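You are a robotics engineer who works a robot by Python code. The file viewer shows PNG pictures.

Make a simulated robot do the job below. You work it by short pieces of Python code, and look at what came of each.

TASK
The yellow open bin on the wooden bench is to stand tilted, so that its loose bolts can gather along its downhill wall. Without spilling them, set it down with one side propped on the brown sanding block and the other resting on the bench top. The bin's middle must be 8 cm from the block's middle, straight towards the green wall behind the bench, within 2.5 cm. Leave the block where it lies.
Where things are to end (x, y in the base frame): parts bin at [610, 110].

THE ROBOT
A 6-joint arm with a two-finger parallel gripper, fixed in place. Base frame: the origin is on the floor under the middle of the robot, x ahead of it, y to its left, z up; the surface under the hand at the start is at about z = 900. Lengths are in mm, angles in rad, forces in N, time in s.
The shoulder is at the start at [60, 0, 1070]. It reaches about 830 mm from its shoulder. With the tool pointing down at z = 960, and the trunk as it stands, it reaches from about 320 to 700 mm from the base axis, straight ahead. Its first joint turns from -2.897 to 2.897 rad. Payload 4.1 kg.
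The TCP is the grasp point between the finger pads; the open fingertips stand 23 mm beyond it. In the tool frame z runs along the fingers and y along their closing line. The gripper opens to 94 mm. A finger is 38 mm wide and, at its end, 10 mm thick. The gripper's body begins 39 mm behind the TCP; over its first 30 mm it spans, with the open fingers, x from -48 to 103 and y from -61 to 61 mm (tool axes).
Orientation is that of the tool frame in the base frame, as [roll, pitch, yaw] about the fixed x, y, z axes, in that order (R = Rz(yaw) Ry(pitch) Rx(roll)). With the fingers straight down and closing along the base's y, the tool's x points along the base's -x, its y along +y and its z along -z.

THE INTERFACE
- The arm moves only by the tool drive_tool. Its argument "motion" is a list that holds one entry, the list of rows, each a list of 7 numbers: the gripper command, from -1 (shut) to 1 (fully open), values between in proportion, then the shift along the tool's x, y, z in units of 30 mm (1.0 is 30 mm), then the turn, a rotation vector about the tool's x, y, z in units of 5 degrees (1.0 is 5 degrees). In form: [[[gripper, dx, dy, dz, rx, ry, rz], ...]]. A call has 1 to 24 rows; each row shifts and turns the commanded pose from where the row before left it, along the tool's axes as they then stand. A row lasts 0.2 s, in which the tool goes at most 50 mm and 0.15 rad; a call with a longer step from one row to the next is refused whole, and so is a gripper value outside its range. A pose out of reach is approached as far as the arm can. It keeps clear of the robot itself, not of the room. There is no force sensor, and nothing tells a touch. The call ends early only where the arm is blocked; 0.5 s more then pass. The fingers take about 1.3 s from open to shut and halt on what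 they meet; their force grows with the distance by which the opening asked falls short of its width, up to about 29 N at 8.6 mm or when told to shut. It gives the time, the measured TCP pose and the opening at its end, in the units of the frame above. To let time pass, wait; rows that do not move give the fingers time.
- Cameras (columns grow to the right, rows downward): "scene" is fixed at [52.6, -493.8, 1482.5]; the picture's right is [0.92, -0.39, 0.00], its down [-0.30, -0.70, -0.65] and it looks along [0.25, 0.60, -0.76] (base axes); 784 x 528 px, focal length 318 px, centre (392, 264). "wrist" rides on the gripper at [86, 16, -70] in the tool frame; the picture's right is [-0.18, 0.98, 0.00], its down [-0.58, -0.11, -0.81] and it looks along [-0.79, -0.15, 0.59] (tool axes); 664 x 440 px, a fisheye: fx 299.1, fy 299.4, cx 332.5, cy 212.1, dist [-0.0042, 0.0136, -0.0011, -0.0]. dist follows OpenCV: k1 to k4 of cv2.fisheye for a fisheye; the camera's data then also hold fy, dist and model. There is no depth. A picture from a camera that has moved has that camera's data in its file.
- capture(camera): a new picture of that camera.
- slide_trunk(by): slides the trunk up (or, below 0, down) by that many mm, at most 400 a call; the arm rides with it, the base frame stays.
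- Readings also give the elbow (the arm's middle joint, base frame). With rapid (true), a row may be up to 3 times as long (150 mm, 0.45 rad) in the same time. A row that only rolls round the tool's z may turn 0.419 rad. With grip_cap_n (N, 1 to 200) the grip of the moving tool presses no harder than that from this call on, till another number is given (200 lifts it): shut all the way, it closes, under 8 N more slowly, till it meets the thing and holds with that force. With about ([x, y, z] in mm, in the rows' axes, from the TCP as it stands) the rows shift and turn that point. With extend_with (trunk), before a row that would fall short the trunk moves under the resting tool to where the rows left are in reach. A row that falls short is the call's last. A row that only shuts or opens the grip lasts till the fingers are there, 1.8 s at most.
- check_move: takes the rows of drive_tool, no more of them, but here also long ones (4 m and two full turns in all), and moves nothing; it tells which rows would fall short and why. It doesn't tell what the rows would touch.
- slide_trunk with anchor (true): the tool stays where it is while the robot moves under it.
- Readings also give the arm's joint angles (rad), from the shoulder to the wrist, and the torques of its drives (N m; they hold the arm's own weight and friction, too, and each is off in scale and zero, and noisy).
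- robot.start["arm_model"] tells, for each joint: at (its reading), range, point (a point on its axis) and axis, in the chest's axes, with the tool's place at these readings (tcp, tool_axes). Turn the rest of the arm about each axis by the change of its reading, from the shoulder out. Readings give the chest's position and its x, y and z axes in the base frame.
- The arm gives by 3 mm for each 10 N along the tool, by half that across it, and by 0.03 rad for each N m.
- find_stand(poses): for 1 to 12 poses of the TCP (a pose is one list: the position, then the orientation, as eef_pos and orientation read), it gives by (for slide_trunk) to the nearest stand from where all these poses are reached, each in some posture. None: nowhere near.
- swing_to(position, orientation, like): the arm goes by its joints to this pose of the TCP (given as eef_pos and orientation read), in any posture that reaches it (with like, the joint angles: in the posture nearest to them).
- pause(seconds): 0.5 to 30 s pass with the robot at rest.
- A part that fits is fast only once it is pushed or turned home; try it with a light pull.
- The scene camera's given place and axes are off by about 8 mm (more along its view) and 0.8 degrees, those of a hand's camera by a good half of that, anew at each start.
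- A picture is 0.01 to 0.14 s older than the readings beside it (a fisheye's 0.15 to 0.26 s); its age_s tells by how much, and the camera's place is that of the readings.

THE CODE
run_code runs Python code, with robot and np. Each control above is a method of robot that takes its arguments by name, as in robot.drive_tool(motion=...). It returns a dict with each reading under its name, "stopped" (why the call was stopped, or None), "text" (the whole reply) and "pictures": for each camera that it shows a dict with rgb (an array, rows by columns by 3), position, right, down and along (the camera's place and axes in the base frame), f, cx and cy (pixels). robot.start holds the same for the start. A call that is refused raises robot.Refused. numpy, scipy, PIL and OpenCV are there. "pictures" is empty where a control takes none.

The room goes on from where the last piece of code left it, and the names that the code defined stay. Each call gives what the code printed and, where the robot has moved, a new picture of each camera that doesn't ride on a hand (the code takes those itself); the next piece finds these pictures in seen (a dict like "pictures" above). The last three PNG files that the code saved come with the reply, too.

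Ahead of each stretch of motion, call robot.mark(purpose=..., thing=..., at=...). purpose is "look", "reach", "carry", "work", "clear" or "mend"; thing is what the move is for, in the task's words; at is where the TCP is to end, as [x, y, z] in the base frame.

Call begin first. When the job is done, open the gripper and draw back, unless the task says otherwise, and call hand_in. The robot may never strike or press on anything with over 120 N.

Request:
begin()

```text
The code runs in /workdir/runs/start0.
t: 0.0
eef_pos: [331.9, 76.9, 1206.8]
orientation: [-3.141, 0.002, 3.141]
opening: 94.3
joint angles: [-0.278, -0.295, 0.0, 1.957, 0.0, 1.48, 0.278]
joint torques: [-0.1, -6.65, -0.48, -9.93, -0.05, -0.07, -0.04]
elbow: [6.8, -15.4, 1378.3]
trunk travel left (down, up): [-500.0, 90.0]
chest position: [-1.0, -0.0, 1070.4]
chest axes: [[1.0, 0.0, 0.0], [0.0, 1.0, -0.0001], [0.0, 0.0001, 1.0]]
at 0 s; pictures: scene
```

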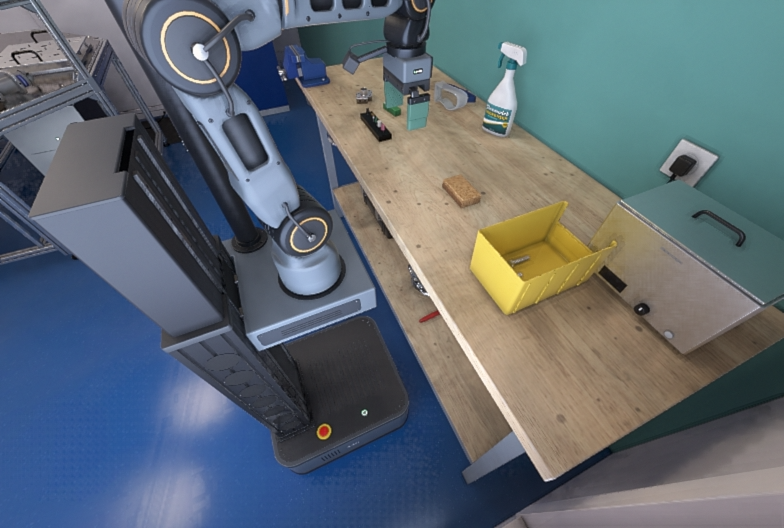

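```python
from PIL import Image
import cv2, json
print({k:v for k,v in robot.start.items() if k not in('pictures','text')})
s=robot.capture(camera='scene'); w=robot.capture(camera='wrist')
S=s['pictures']['scene']; W=w['pictures']['wrist']
for P in (S,W): print({k:v for k,v in P.items() if k!='rgb'})
Image.fromarray(W['rgb']).resize((1328,880),Image.LANCZOS).save('w0.png')
Image.fromarray(S['rgb'][150:340,420:660]).resize((1440,1140),Image.BICUBIC).save('s0.png')
```

```text
{'stopped': None, 't': 0.0, 'eef_pos': [331.9, 76.9, 1206.8], 'orientation': [-3.141, 0.002, 3.141], 'opening': 94.3, 'joint angles': [-0.278, -0.295, 0.0, 1.957, 0.0, 1.48, 0.278], 'joint torques': [-0.1, -6.65, -0.48, -9.93, -0.05, -0.07, -0.04], 'elbow': [6.8, -15.4, 1378.3], 'trunk travel left (down, up)': [-500.0, 90.0], 'chest position': [-1.0, -0.0, 1070.4], 'chest axes': [[1.0, 0.0, 0.0], [0.0, 1.0, -0.0001], [0.0, 0.0001, 1.0]], 'arm_model': {'at': [-0.27803, -0.29461, 0.0, 1.95651, 0.0, 1.47969, 0.27803], 'range': [[-2.86234, 2.86234], [-1.46608, 2.05949], [0.0, 0.0], [0.03491, 2.56563], [-2.86234, 2.86234], [-2.00713, 2.00713], [-3.00197, 3.00197]], 'point': [[60.0, -0.1, -160.8], [60.0, -0.1, 0.1], [33.9, -7.5, 89.7], [6.2, -15.5, 309.3], [112.6, 14.9, 335.6], [331.9, 77.5, 314.8], [331.9, 77.5, 244.8]], 'axis': [[0.0, 0.0001, -1.0], [-0.2744, 0.9616, 0.0001], [0.0, 0.0, 0.0], [-0.2744, 0.9616, 0.0001], [0.9576, 0.2733, -0.0909], [-0.2744, 0.9616, 0.0], [0.0, 0.0, -1.0]], 'slides': [False, False, False, False, False, False, False], 'tcp': [331.9, 77.5, 137.8], 'tool_axes': [[-1.0, 0.0, 0.0], [0.0, 1.0, 0.0], [0.0, 0.0, -1.0]]}}
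{'position': array([  52.6, -493.8, 1482.5]), 'right': array([ 0.9213, -0.3889,  0.    ]), 'down': array([-0.2954, -0.6998, -0.6504]), 'along': array([ 0.253 ,  0.5992, -0.7596]), 'f': 317.7, 'cx': 392.0, 'cy': 264.0, 'age_s': 0.112}
{'position': array([ 247.3,   94.3, 1278.8]), 'right': array([1.840e-01, 9.829e-01, 6.000e-04]), 'down': array([ 0.582 , -0.1095,  0.8058]), 'along': array([ 0.7921, -0.1479, -0.5922]), 'f': 299.1, 'cx': 332.5, 'cy': 212.1, 'fy': 299.4, 'dist': array([-0.0042,  0.0136, -0.0011, -0.    ]), 'model': 'fisheye', 'age_s': 0.187}
at 0 s; pictures: w0.png, s0.png
```

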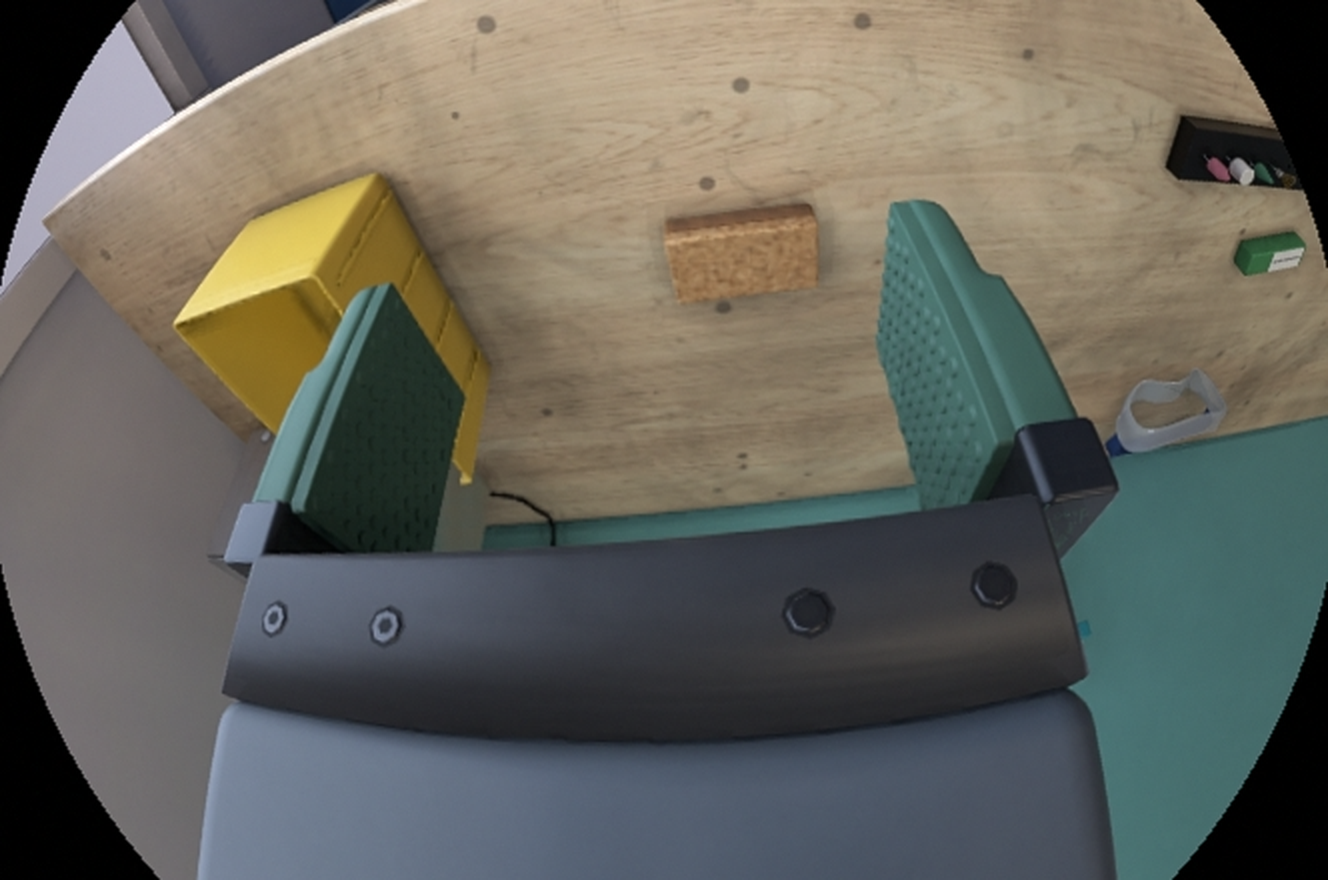

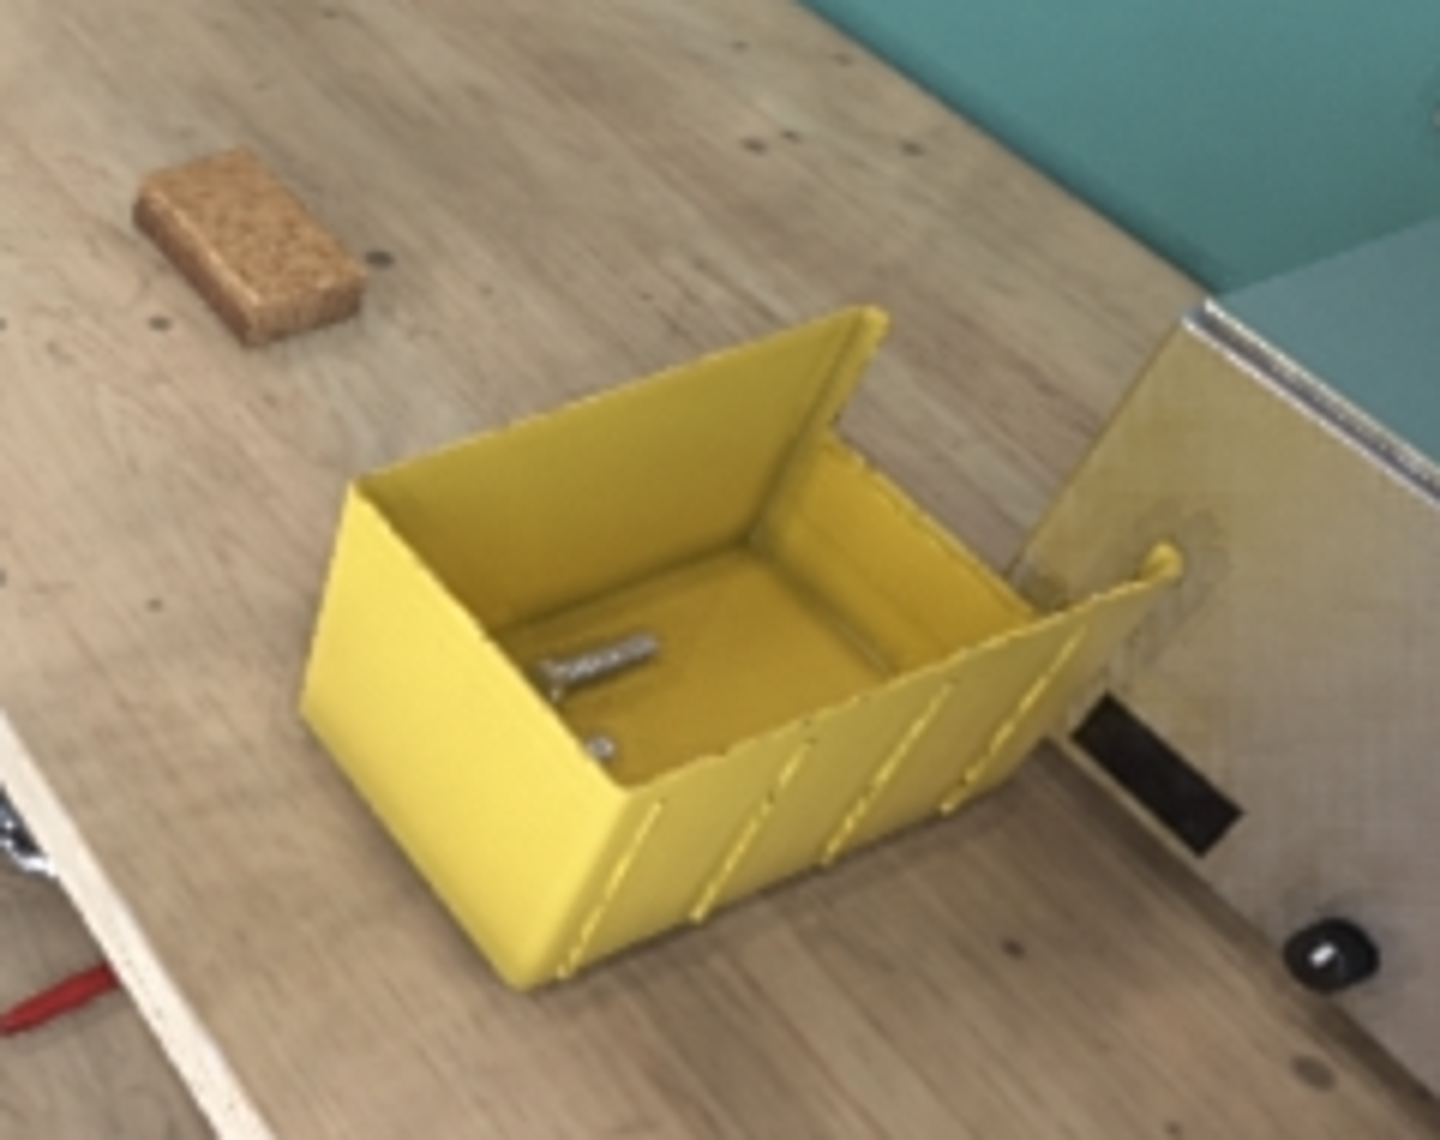

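```python
from scipy.spatial.transform import Rotation as Rot
np.set_printoptions(precision=1,suppress=True)
def ray(P,u,v):
    x=(u-P['cx'])/P['f']; y=(v-P['cy'])/P.get('fy',P['f'])
    if P.get('model')=='fisheye':
        td=np.hypot(x,y); t=td; k=P['dist']
        for _ in range(20):
            t=td/(1+k[0]*t**2+k[1]*t**4+k[2]*t**6+k[3]*t**8)
        d=np.array([x/td*np.sin(t),y/td*np.sin(t),np.cos(t)])
    else: d=np.array([x,y,1.])
    d=d[0]*P['right']+d[1]*P['down']+d[2]*P['along']
    return d/np.linalg.norm(d)
def proj(P,X):
    X=np.atleast_2d(X)-P['position']
    x,y,z=X@P['right'],X@P['down'],X@P['along']
    if P.get('model')=='fisheye':
        r=np.hypot(x,y); t=np.arctan2(r,z); k=P['dist']
        td=t*(1+k[0]*t**2+k[1]*t**4+k[2]*t**6+k[3]*t**8)
        return np.c_[P['cx']+P['f']*td*x/r,P['cy']+P['fy']*td*y/r]
    return np.c_[P['cx']+P['f']*x/z,P['cy']+P['f']*y/z]
def onz(P,u,v,z):
    d=ray(P,u,v); return P['position']+d*(z-P['position'][2])/d[2]
def tri(*obs):
    A=np.zeros((3,3));b=np.zeros(3)
    for P,u,v in obs:
        d=ray(P,u,v);M=np.eye(3)-np.outer(d,d);A+=M;b+=M@P['position']
    X=np.linalg.solve(A,b)
    return X,[round(float(np.linalg.norm(np.cross(X-P['position'],ray(P,u,v)))),1) for P,u,v in obs]
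sc=lambda u,v:(S,420+(u+.5)/6-.5,150+(v+.5)/6-.5)
wc=lambda u,v:(W,(u+.5)/2-.5,(v+.5)/2-.5)
for n,a,b in [('knot',(378,259),(723,307)),('knot2',(160,323),(707,184)),('knot3',(154,604),(455,116)),('knot4',(755,146),(742,456)),
  ('rim near left',(355,483),(315,277)),('rim near right',(625,793),(175,324)),('bot near left',(302,712),(378,173)),('bot near right',(520,992),(250,220)),('far left top',(872,312),(467,482)),
  ('blk near right top',(255,305),(666,238)),('blk far right top',(364,272),(680,303)),('blk far left top',(243,148),(817,287)),('blk near left top',(140,187),(815,220)),('blk near right bot',(250,345),(666,220))]:
    print(n,*tri(sc(*a),wc(*b)), onz(*sc(*a),900), onz(*wc(*b),900))
Image.fromarray(W['rgb'][60:270,70:280]).resize((1260,1260),Image.BICUBIC).save('w0.png')
Image.fromarray(W['rgb'][80:170,310:430]).resize((1200,900),Image.BICUBIC).save('w1.png')
Image.fromarray(S['rgb']).resize((1568,1056),Image.BICUBIC).save('s0.png')
```

```text
knot [568.4  80.5 934.4] [2.8, 2.8] [604.9 118.6 900. ] [596.3  79.2 900. ]
knot2 [455.8  83.4 931.4] [1.2, 1.2] [480.3 116.8 900. ] [473.1  82.6 900. ]
knot3 [370.8 -64.7 926.1] [1.2, 1.2] [387.2 -44.4 900. ] [378.6 -76.  900. ]
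knot4 [782.7  77.8 938. ] [5.9, 5.9] [844.2 123.8 900. ] [830.5  75.6 900. ]
rim near left [ 392.8 -132.1 1042.2] [1.4, 1.4] [505.1 -14.6 900. ] [ 477.6 -266.8  900. ]
rim near right [ 392.9 -273.1 1041.1] [2.2, 2.2] [ 505.3 -201.9  900. ] [ 475.3 -487.9  900. ]
bot near left [ 394.1 -136.3  926.6] [1.9, 1.9] [ 412.7 -118.9  900. ] [ 403.  -152.8  900. ]
bot near right [ 394.8 -269.9  924.8] [3.8, 3.8] [ 414.7 -259.7  900. ] [ 400.8 -292.9  900. ]
far left top [ 608.7 -133.7 1046.7] [2.7, 2.7] [801.7  -9.8 900. ] [ 829.1 -274.6  900. ]
blk near right top [480.1  51.5 955.8] [2.9, 2.9] [529.5 110.9 900. ] [516.1  44.6 900. ]
blk far right top [536.6  51.2 957.5] [2.0, 2.0] [592.7 112.4 900. ] [585.3  43.8 900. ]
blk far left top [532.9 150.  961.8] [1.8, 1.8] [592.6 228.  900. ] [585.7 160.7 900. ]
blk near left top [479.1 150.5 954.8] [1.3, 1.3] [525.2 218.3 900. ] [516.5 160.  900. ]
blk near right bot [481.4  51.3 933.1] [3.3, 3.3] [511.6  85.7 900. ] [499.4  47.7 900. ]
at 0 s; pictures: w0.png, w1.png, s0.png
```

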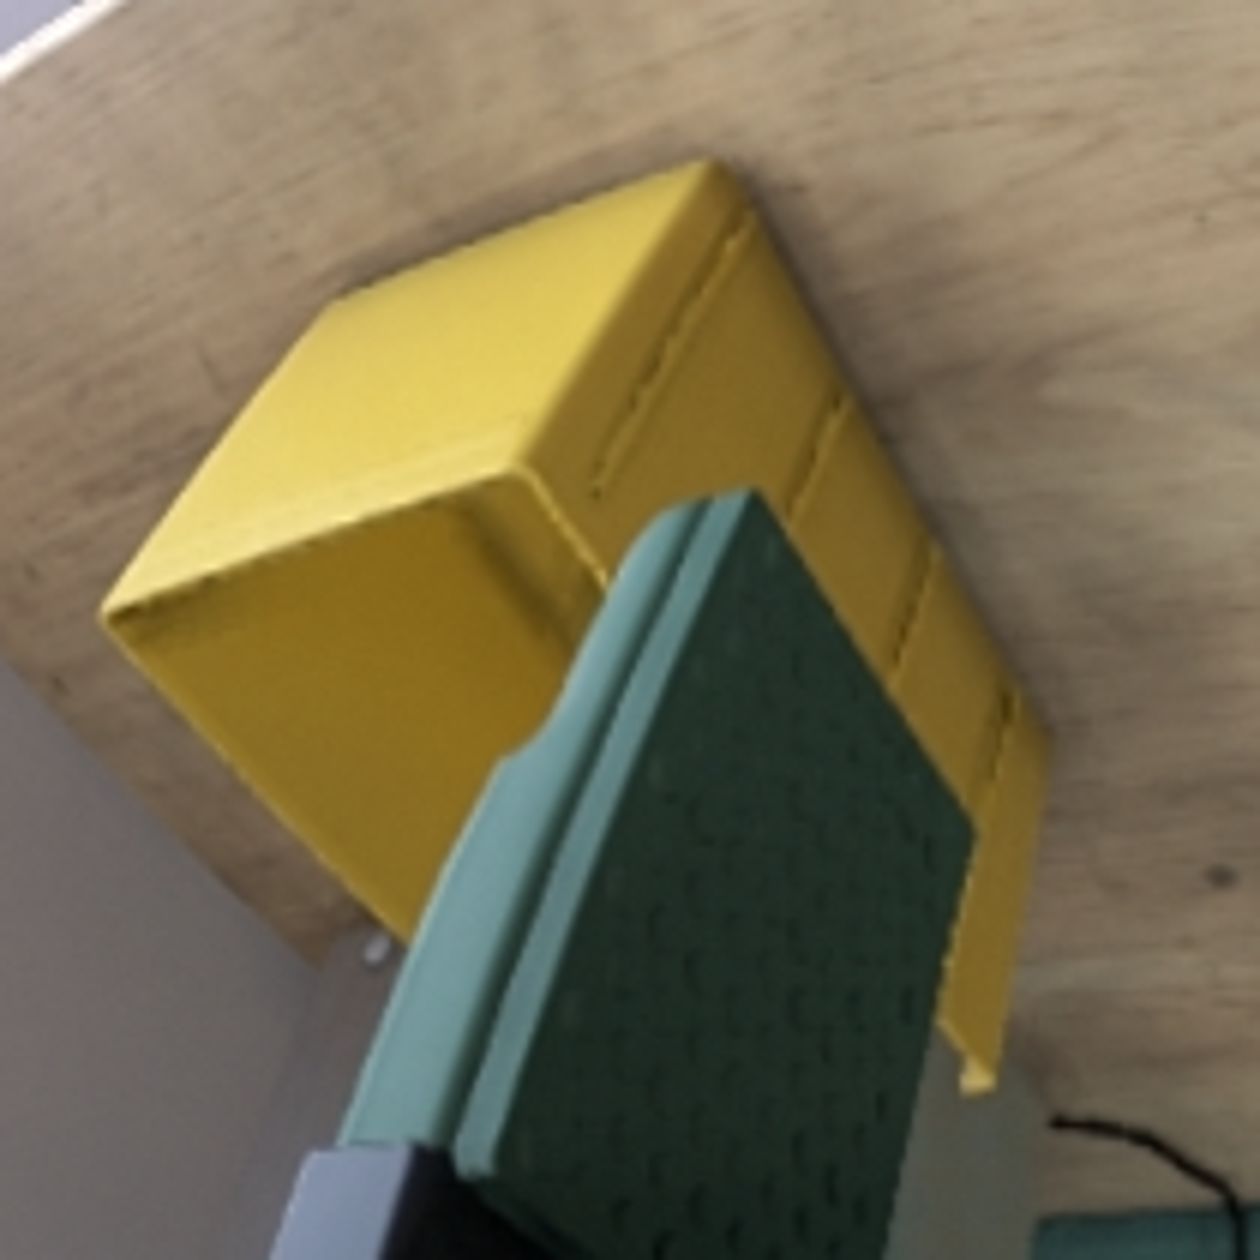

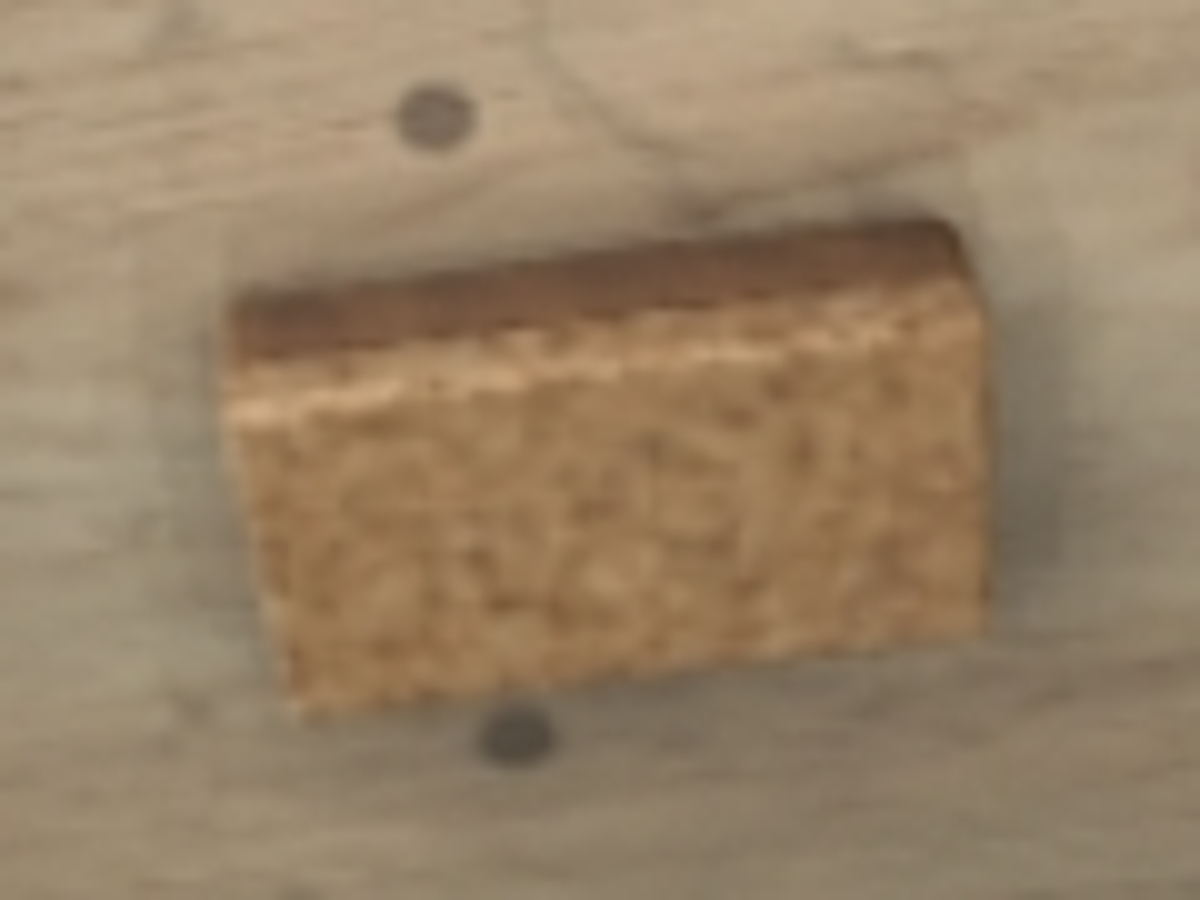

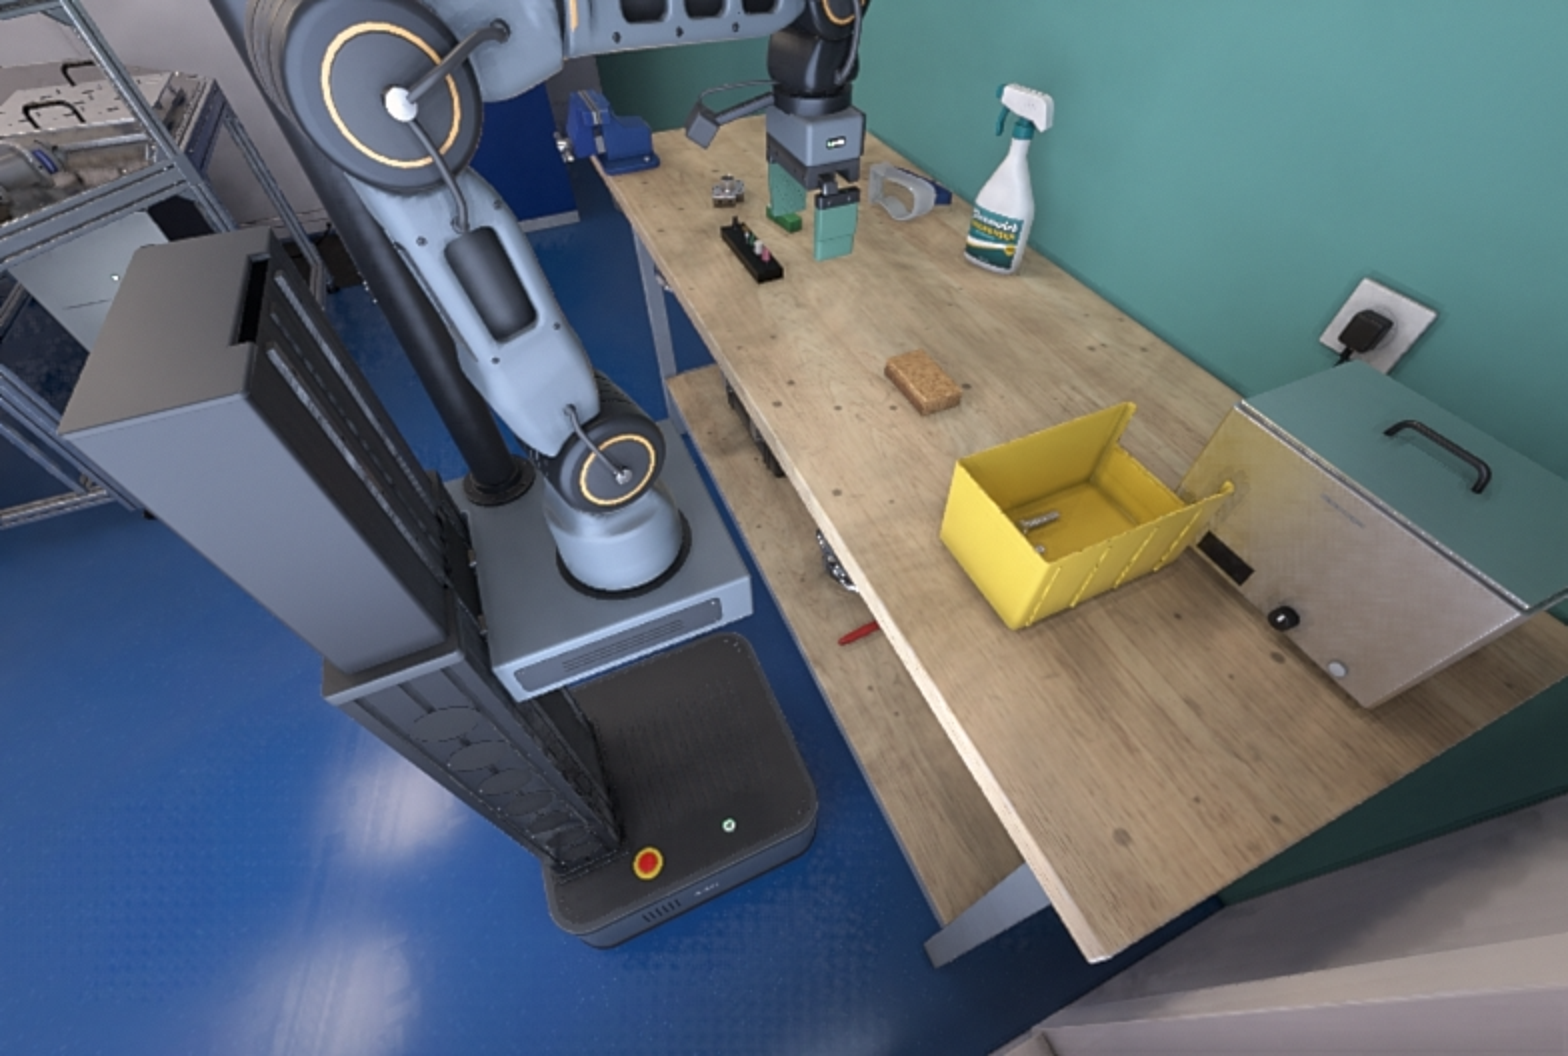

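```python
from PIL import ImageDraw
def crop(P,box,k,name,pts=None,lines=None):
    x0,y0,x1,y1=box
    im=Image.fromarray(P['rgb'][y0:y1,x0:x1]).resize(((x1-x0)*k,(y1-y0)*k),Image.BICUBIC)
    d=ImageDraw.Draw(im)
    f=lambda uv:((uv[0]-x0+.5)*k-.5,(uv[1]-y0+.5)*k-.5)
    if pts is not None:
        for uv in proj(P,np.array(pts)):
            a,b=f(uv); d.ellipse([a-3,b-3,a+3,b+3],outline='red')
    if lines is not None:
        for A,B in lines:
            d.line([f(uv) for uv in proj(P,np.linspace(A,B,12))],fill='red')
    im.save(name)
T0=np.array([331.9,76.9,1206.8])
tips=[T0+[sx*19,y,-23] for sx in(-1,1) for y in(-57,-47,47,57)]
crop(S,(360,60,450,150),12,'s0.png',tips)
crop(W,(0,0,664,440),2,'w0.png',tips)
def ortho(P,z,name=None,xr=(280,950),yr=(-550,500),k=1):
    xs=np.arange(xr[1],xr[0],-1/k); ys=np.arange(yr[1],yr[0],-1/k)
    Y,X=np.meshgrid(ys,xs)
    uv=proj(P,np.c_[X.ravel(),Y.ravel(),np.full(X.size,z)]).astype(np.float32)
    return cv2.remap(P['rgb'],uv[:,0].reshape(X.shape),uv[:,1].reshape(X.shape),cv2.INTER_CUBIC)
Image.fromarray(np.vstack([ortho(S,900),ortho(W,900)])).save('o.png')
```

```text
at 0 s; pictures: s0.png, w0.png, o.png
```

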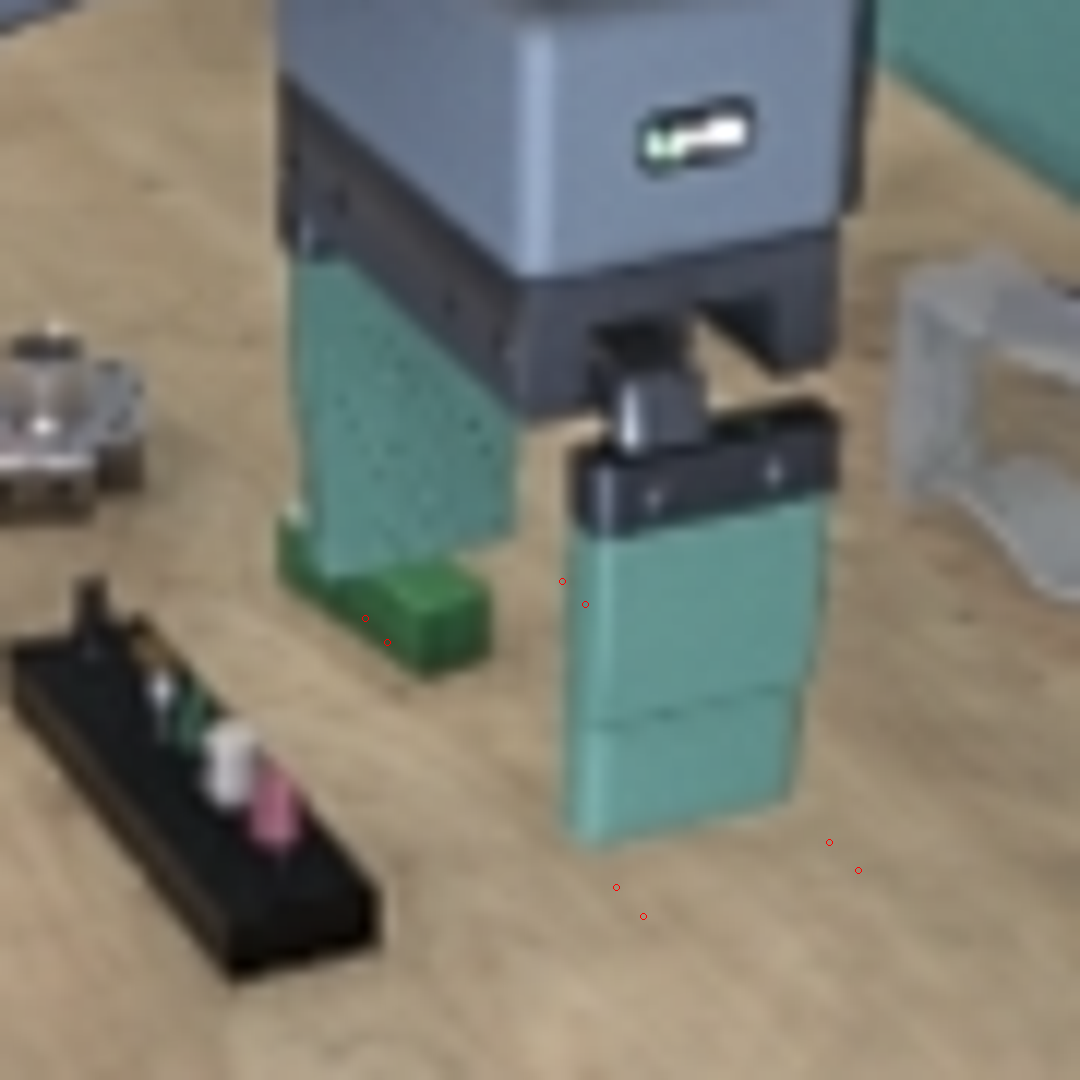

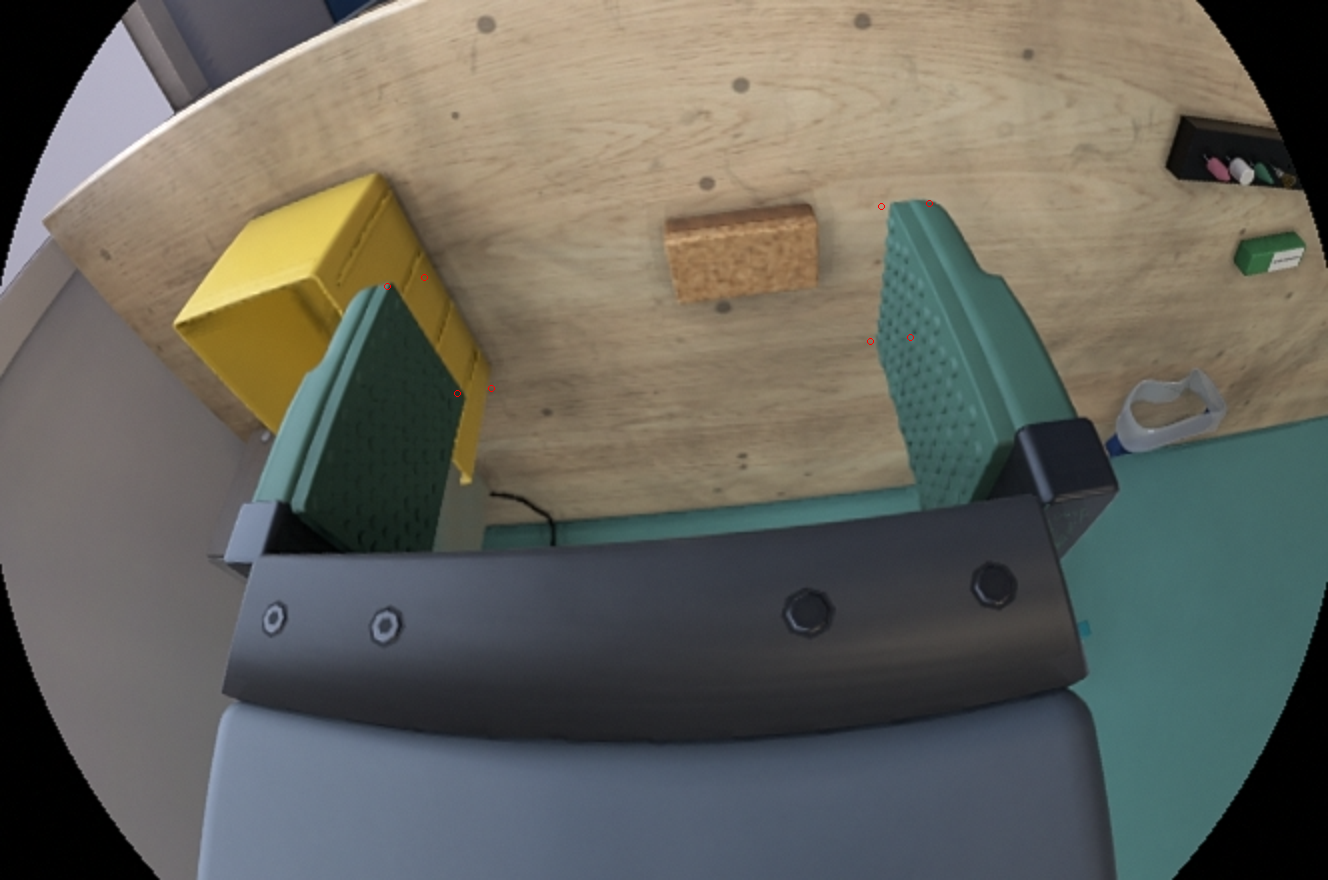

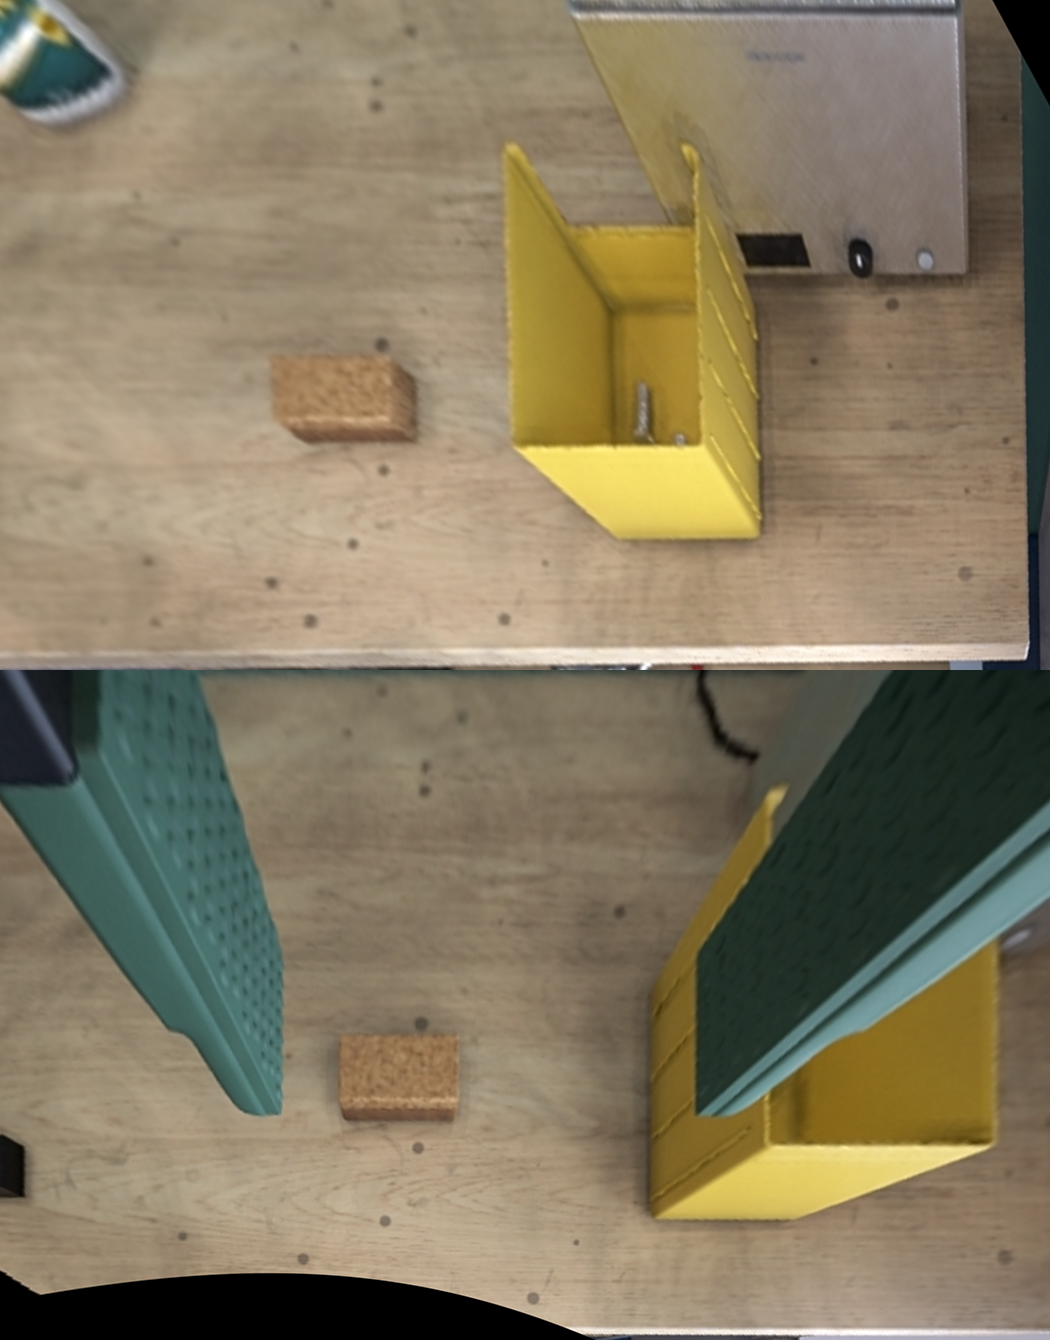

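```python
from scipy.optimize import least_squares
def Rof(o): return Rot.from_euler('xyz',o).as_matrix()
def adj(P,p,Rt=np.eye(3)):
    Q=dict(P); dR=Rot.from_rotvec(Rt@np.radians(p[3:6])).as_matrix()
    Q['position']=P['position']+Rt@p[:3]
    for k in('right','down','along'): Q[k]=dR@P[k]
    return Q
R0=Rof(robot.start['orientation'])
kn=[((381,344),(421,1023)),((383,470),(418,1148)),((352,544),(385,1221)),((271,582),(303,1259)),((148,561),(182,1236)),((545,563),(576,1242)),((504,619),(533,1298)),((965,573),(1005,1256)),((376,105),(425,791)),((377,82),(426,767)),((411,32),(462,718)),((295,47),(348,733))]
kS=np.array([proj(S,[950-a[1],500-a[0],900])[0] for a,b in kn]); kW=np.array([proj(W,[950-(b[1]-670),500-b[0],900])[0] for a,b in kn])
c12=lambda u,v:[360+(u+.5)/12-.5,60+(v+.5)/12-.5]
tS=np.array([c12(592,850),c12(792,800),c12(325,578),c12(512,540)])
tW=np.array([wc(*p)[1:] for p in[(392,284),(465,396),(892,203),(877,340)]])
def res(p):
    Sa=adj(S,p[:6]); Wa=adj(W,p[6:12],R0); z=p[12]; h=p[13]; hw=p[14]
    K=np.c_[p[15:].reshape(-1,2),np.full(len(kn),z)]
    r=[p[:3]/6,p[3:6]/.6,p[6:9]/3,p[9:12]/.35,[(z-900)/8,(h-47)/4,(hw-19)/1]]
    r+=[(proj(Sa,K)-kS).ravel()/.4,(proj(Wa,K)-kW).ravel()/.4]
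    r+=[(proj(Sa,T0+np.array([[-hw,-h-9,-23],[hw,-h-9,-23],[-hw,h,-23],[hw,h,-23]]))-tS).ravel()/.8]
    r+=[(proj(Wa,T0+np.array([[-hw,-h,-23],[hw,-h,-23],[-hw,h,-23],[hw,h,-23]]))-tW).ravel()/2]
    return np.concatenate(r)
p0=np.r_[np.zeros(12),900,47,19,np.array([[950-(b[1]-670),500-b[0]] for a,b in kn]).ravel()]
o=least_squares(res,p0); p=o.x
print(np.round(p[:15],2).tolist(),o.cost); print(np.sqrt(np.diag(np.linalg.inv(o.jac.T@o.jac)))[:15]); print(o.fun)
Sa=adj(S,p[:6]); Wa=adj(W,p[6:12],R0)
for n,a,b in [('rim near left',(355,483),(315,277)),('rim near right',(625,793),(175,324)),('bot near left',(302,712),(378,173)),('bot near right',(520,992),(250,220)),('far left top',(872,312),(467,482)),
  ('blk near right top',(255,305),(666,238)),('blk far right top',(364,272),(680,303)),('blk far left top',(243,148),(817,287)),('blk near left top',(140,187),(815,220)),('blk near right bot',(250,345),(666,220))]:
    print(n,*tri((Sa,*sc(*a)[1:]),(Wa,*wc(*b)[1:])))
```

```text
[2.08, -6.36, 3.92, -0.49, 1.1, -0.88, -5.03, 1.08, 5.12, -0.33, 0.14, -0.11, 903.72, 48.97, 18.37] 10.293036103002134
[3.5 4.7 3.3 0.2 0.2 0.2 1.  0.7 1.3 0.1 0.2 0.2 2.7 0.7 0.4]
[ 0.3 -1.1  0.7 -0.8  1.8 -1.5 -1.7  0.4  1.7 -0.9  0.4 -0.3  0.5  0.5
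 -0.6  0.3  0.  -0.1 -0.   0.2  0.2 -0.6  0.4 -0.2 -0.1 -0.3 -0.4 -0.6
 -0.3  0.3 -0.1 -0.2  0.3  0.  -0.2  0.2  0.1  0.4  0.2  0.1 -0.2 -0.
  0.1  0.1 -0.  -0.   0.3 -0.1  0.1 -0.2  0.2 -0.2  0.3  0.  -0.4  0.1
  0.3 -0.1 -0.1  0.1 -0.3  0.2 -0.4 -0.   0.4  0.6  0.5  0.1 -0.2  0.5
 -0.5  0.4 -0.1  0.  -0.4 -0.3 -0.1  0.2  0.4]
rim near left [ 402.2 -138.1 1025.2] [0.0, 0.0]
rim near right [ 401.3 -282.3 1024.5] [0.3, 0.3]
bot near left [ 403.1 -142.1  904.2] [0.0, 0.0]
bot near right [ 402.9 -279.5  902.8] [1.3, 1.3]
far left top [ 627.6 -141.  1025.8] [1.1, 1.1]
blk near right top [496.8  52.6 929.1] [1.0, 1.0]
blk far right top [556.5  52.3 929.8] [0.8, 0.8]
blk far left top [556.6 157.9 930.5] [0.8, 0.8]
blk near left top [499.3 158.4 924.2] [0.3, 0.3]
blk near right bot [498.1  52.6 905.1] [1.4, 1.4]
at 0 s; pictures: none, as the robot has not moved
```

```python
s6=lambda u,v:(Sa,*sc(u,v)[1:])
def ony(P,u,v,y):
    d=ray(P,u,v); return P['position']+d*(y-P['position'][1])/d[1]
def onx(P,u,v,x):
    d=ray(P,u,v); return P['position']+d*(x-P['position'][0])/d[0]
print('floor far left',onz(*s6(750,540),906),'lip left',ony(*s6(828,432),-143),'far right top',onz(*s6(1168,555),1025))
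print('ribs top',[ony(*s6(*q),-284) for q in[(662,800),(812,740),(950,685),(1084,626)]])
print('ribs bot',[ony(*s6(*q),-284) for q in[(563,975),(697,920),(824,863),(946,812)]])
print('bolt',onz(*s6(548,675),912),onz(*s6(655,645),912),onz(*s6(598,748),912))
print('box bot',onz(Sa,1367/2,707/2,912),'top',onx(Sa,1240/2,400/2,670),onx(Sa,1528/2,610/2,670))
print('far bottom left from W',onz(Wa,70+1050/6,60+745/6,903))
print('bench back',onz(Sa,1200/2,368/2,903),onz(Sa,1050/2,258/2,903),'spray',onz(Sa,995/2,265/2,903))
def boxl(x0,x1,y0,y1,z0,z1):
    c=np.array([[x,y,z] for x in(x0,x1) for y in(y0,y1) for z in(z0,z1)],float)
    return [(c[i],c[j]) for i in range(8) for j in range(i) if bin(i^j).count('1')==1]
L=boxl(402,626,-283,-139,903,1025)+boxl(497,558,52,158,903,929)
crop(Sa,(420,150,660,340),6,'s0.png',lines=L)
crop(Wa,(70,60,430,270),4,'w0.png',lines=L)
print(robot.find_stand(poses=[[510,-140,1100,np.pi,0,np.pi],[510,-140,1005,np.pi,0,np.pi],[610,180,1070,np.pi,0,np.pi],[630,180,1020,np.pi,0.17,np.pi],[630,180,1020,np.pi,-0.17,np.pi]]))
```

```text
floor far left [ 622.5 -141.7  906. ] lip left [ 634.7 -143.   963.4] far right top [ 625.4 -277.3 1025. ]
ribs top [array([ 418.2, -284. , 1013.8]), array([ 476.8, -284. , 1012.5]), array([ 533.6, -284. , 1011.1]), array([ 589. , -284. , 1013.7])]
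ribs bot [array([ 415.7, -284. ,  913.4]), array([ 474.4, -284. ,  910.6]), array([ 530.7, -284. ,  912.2]), array([ 588.7, -284. ,  910.4])]
bolt [ 495.7 -170.7  912. ] [ 543.6 -175.4  912. ] [ 490.5 -208.   912. ]
box bot [ 650.  -487.3  912. ] top [ 670.  -220.1 1072.7] [ 670.  -487.4 1068.2]
far bottom left from W [ 626.1 -140.6  903. ]
bench back [929.6 -26.9 903. ] [941.1 330.6 903. ] spray [836.4 352.2 903. ]
{'stopped': None, 'text': 'by: None', 'by': None, 'pictures': {}}
at 0 s; pictures: scene, s0.png, w0.png
```

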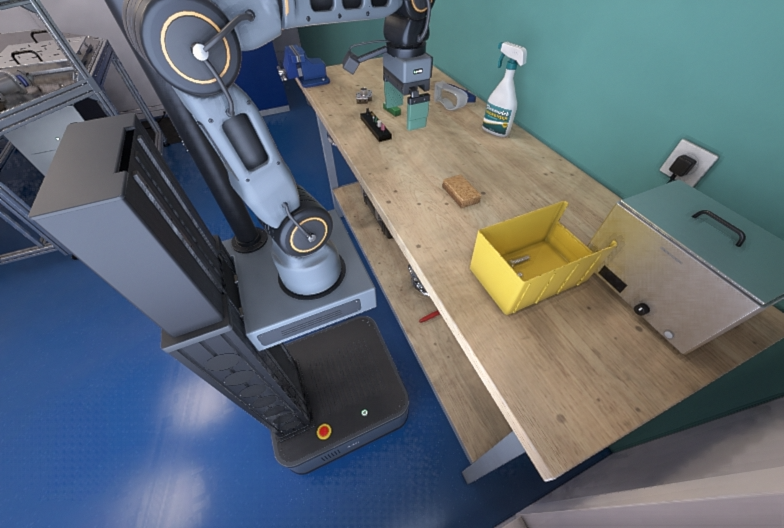

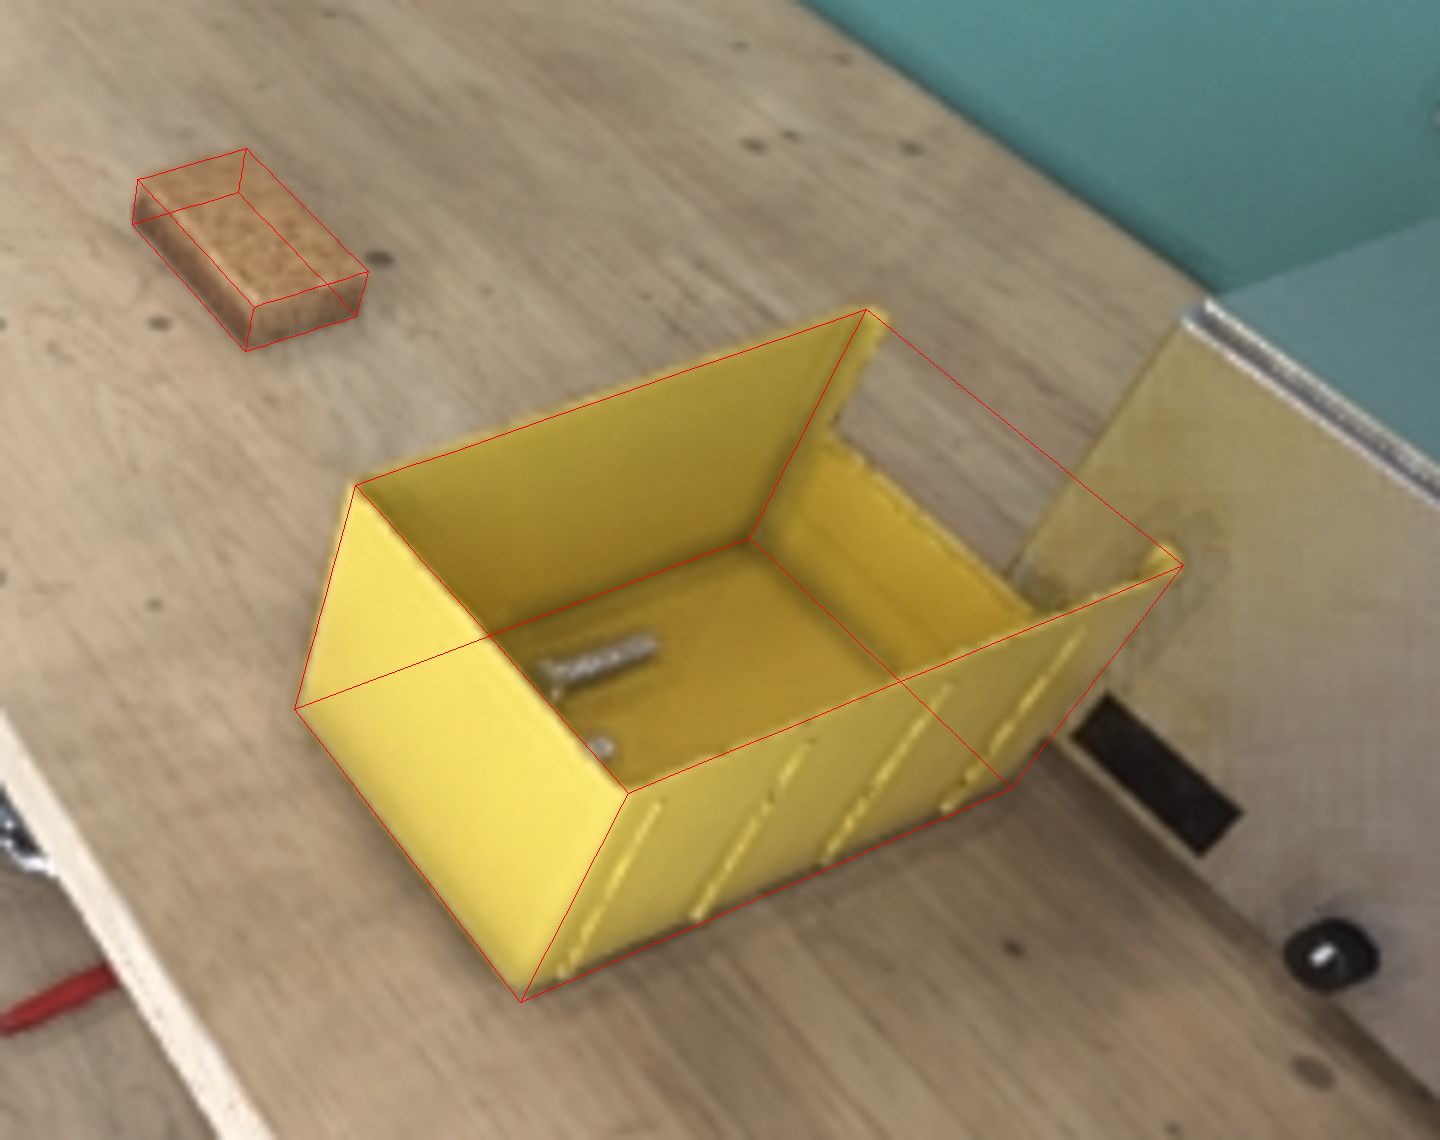

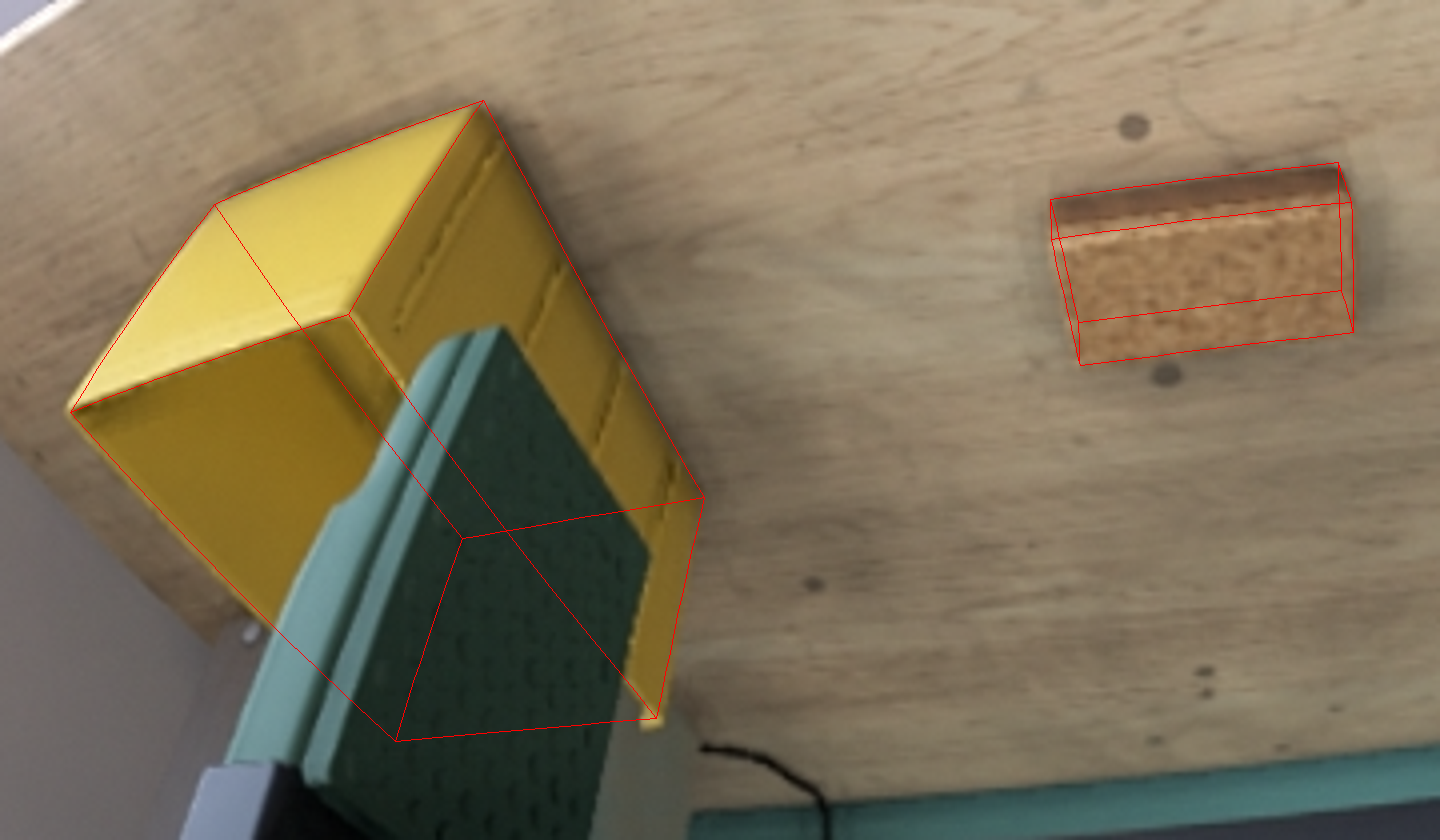

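```python
def Rtool(tilt=0,yaw=0,roll=0):
    return Rot.from_euler('z',yaw,degrees=True).as_matrix()@Rot.from_euler('y',tilt,degrees=True).as_matrix()@Rot.from_euler('x',roll,degrees=True).as_matrix()@np.diag([-1.,1,-1])
def pose(p,R): return list(map(float,p))+Rot.from_matrix(R).as_euler('xyz').tolist()
for q,t in [([510,-140,1100],0),([510,-140,1005],0),([610,180,1070],0),([610,180,1020],0),([610,180,1020],5),([610,180,1020],10),([610,180,1060],10),([630,180,1020],10),([610,35,1020],10),([610,35,1060],10),([505,-283,1005],0),([505,-283,1100],0)]:
    print(q,t,robot.find_stand(poses=[pose(q,Rtool(t))])['text'])
print(robot.start['text'])
```

```text
[510, -140, 1100] 0 by: 0.0
[510, -140, 1005] 0 by: 0.0
[610, 180, 1070] 0 by: 0.0
[610, 180, 1020] 0 by: 0.0
[610, 180, 1020] 5 by: 0.0
[610, 180, 1020] 10 by: None
[610, 180, 1060] 10 by: None
[630, 180, 1020] 10 by: None
[610, 35, 1020] 10 by: 0.0
[610, 35, 1060] 10 by: 0.0
[505, -283, 1005] 0 by: 0.0
[505, -283, 1100] 0 by: 0.0
t: 0.0
eef_pos: [331.9, 76.9, 1206.8]
orientation: [-3.141, 0.002, 3.141]
opening: 94.3
joint angles: [-0.278, -0.295, 0.0, 1.957, 0.0, 1.48, 0.278]
joint torques: [-0.1, -6.65, -0.48, -9.93, -0.05, -0.07, -0.04]
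elbow: [6.8, -15.4, 1378.3]
trunk travel left (down, up): [-500.0, 90.0]
chest position: [-1.0, -0.0, 1070.4]
chest axes: [[1.0, 0.0, 0.0], [0.0, 1.0, -0.0001], [0.0, 0.0001, 1.0]]
at 0 s; pictures: scene
```

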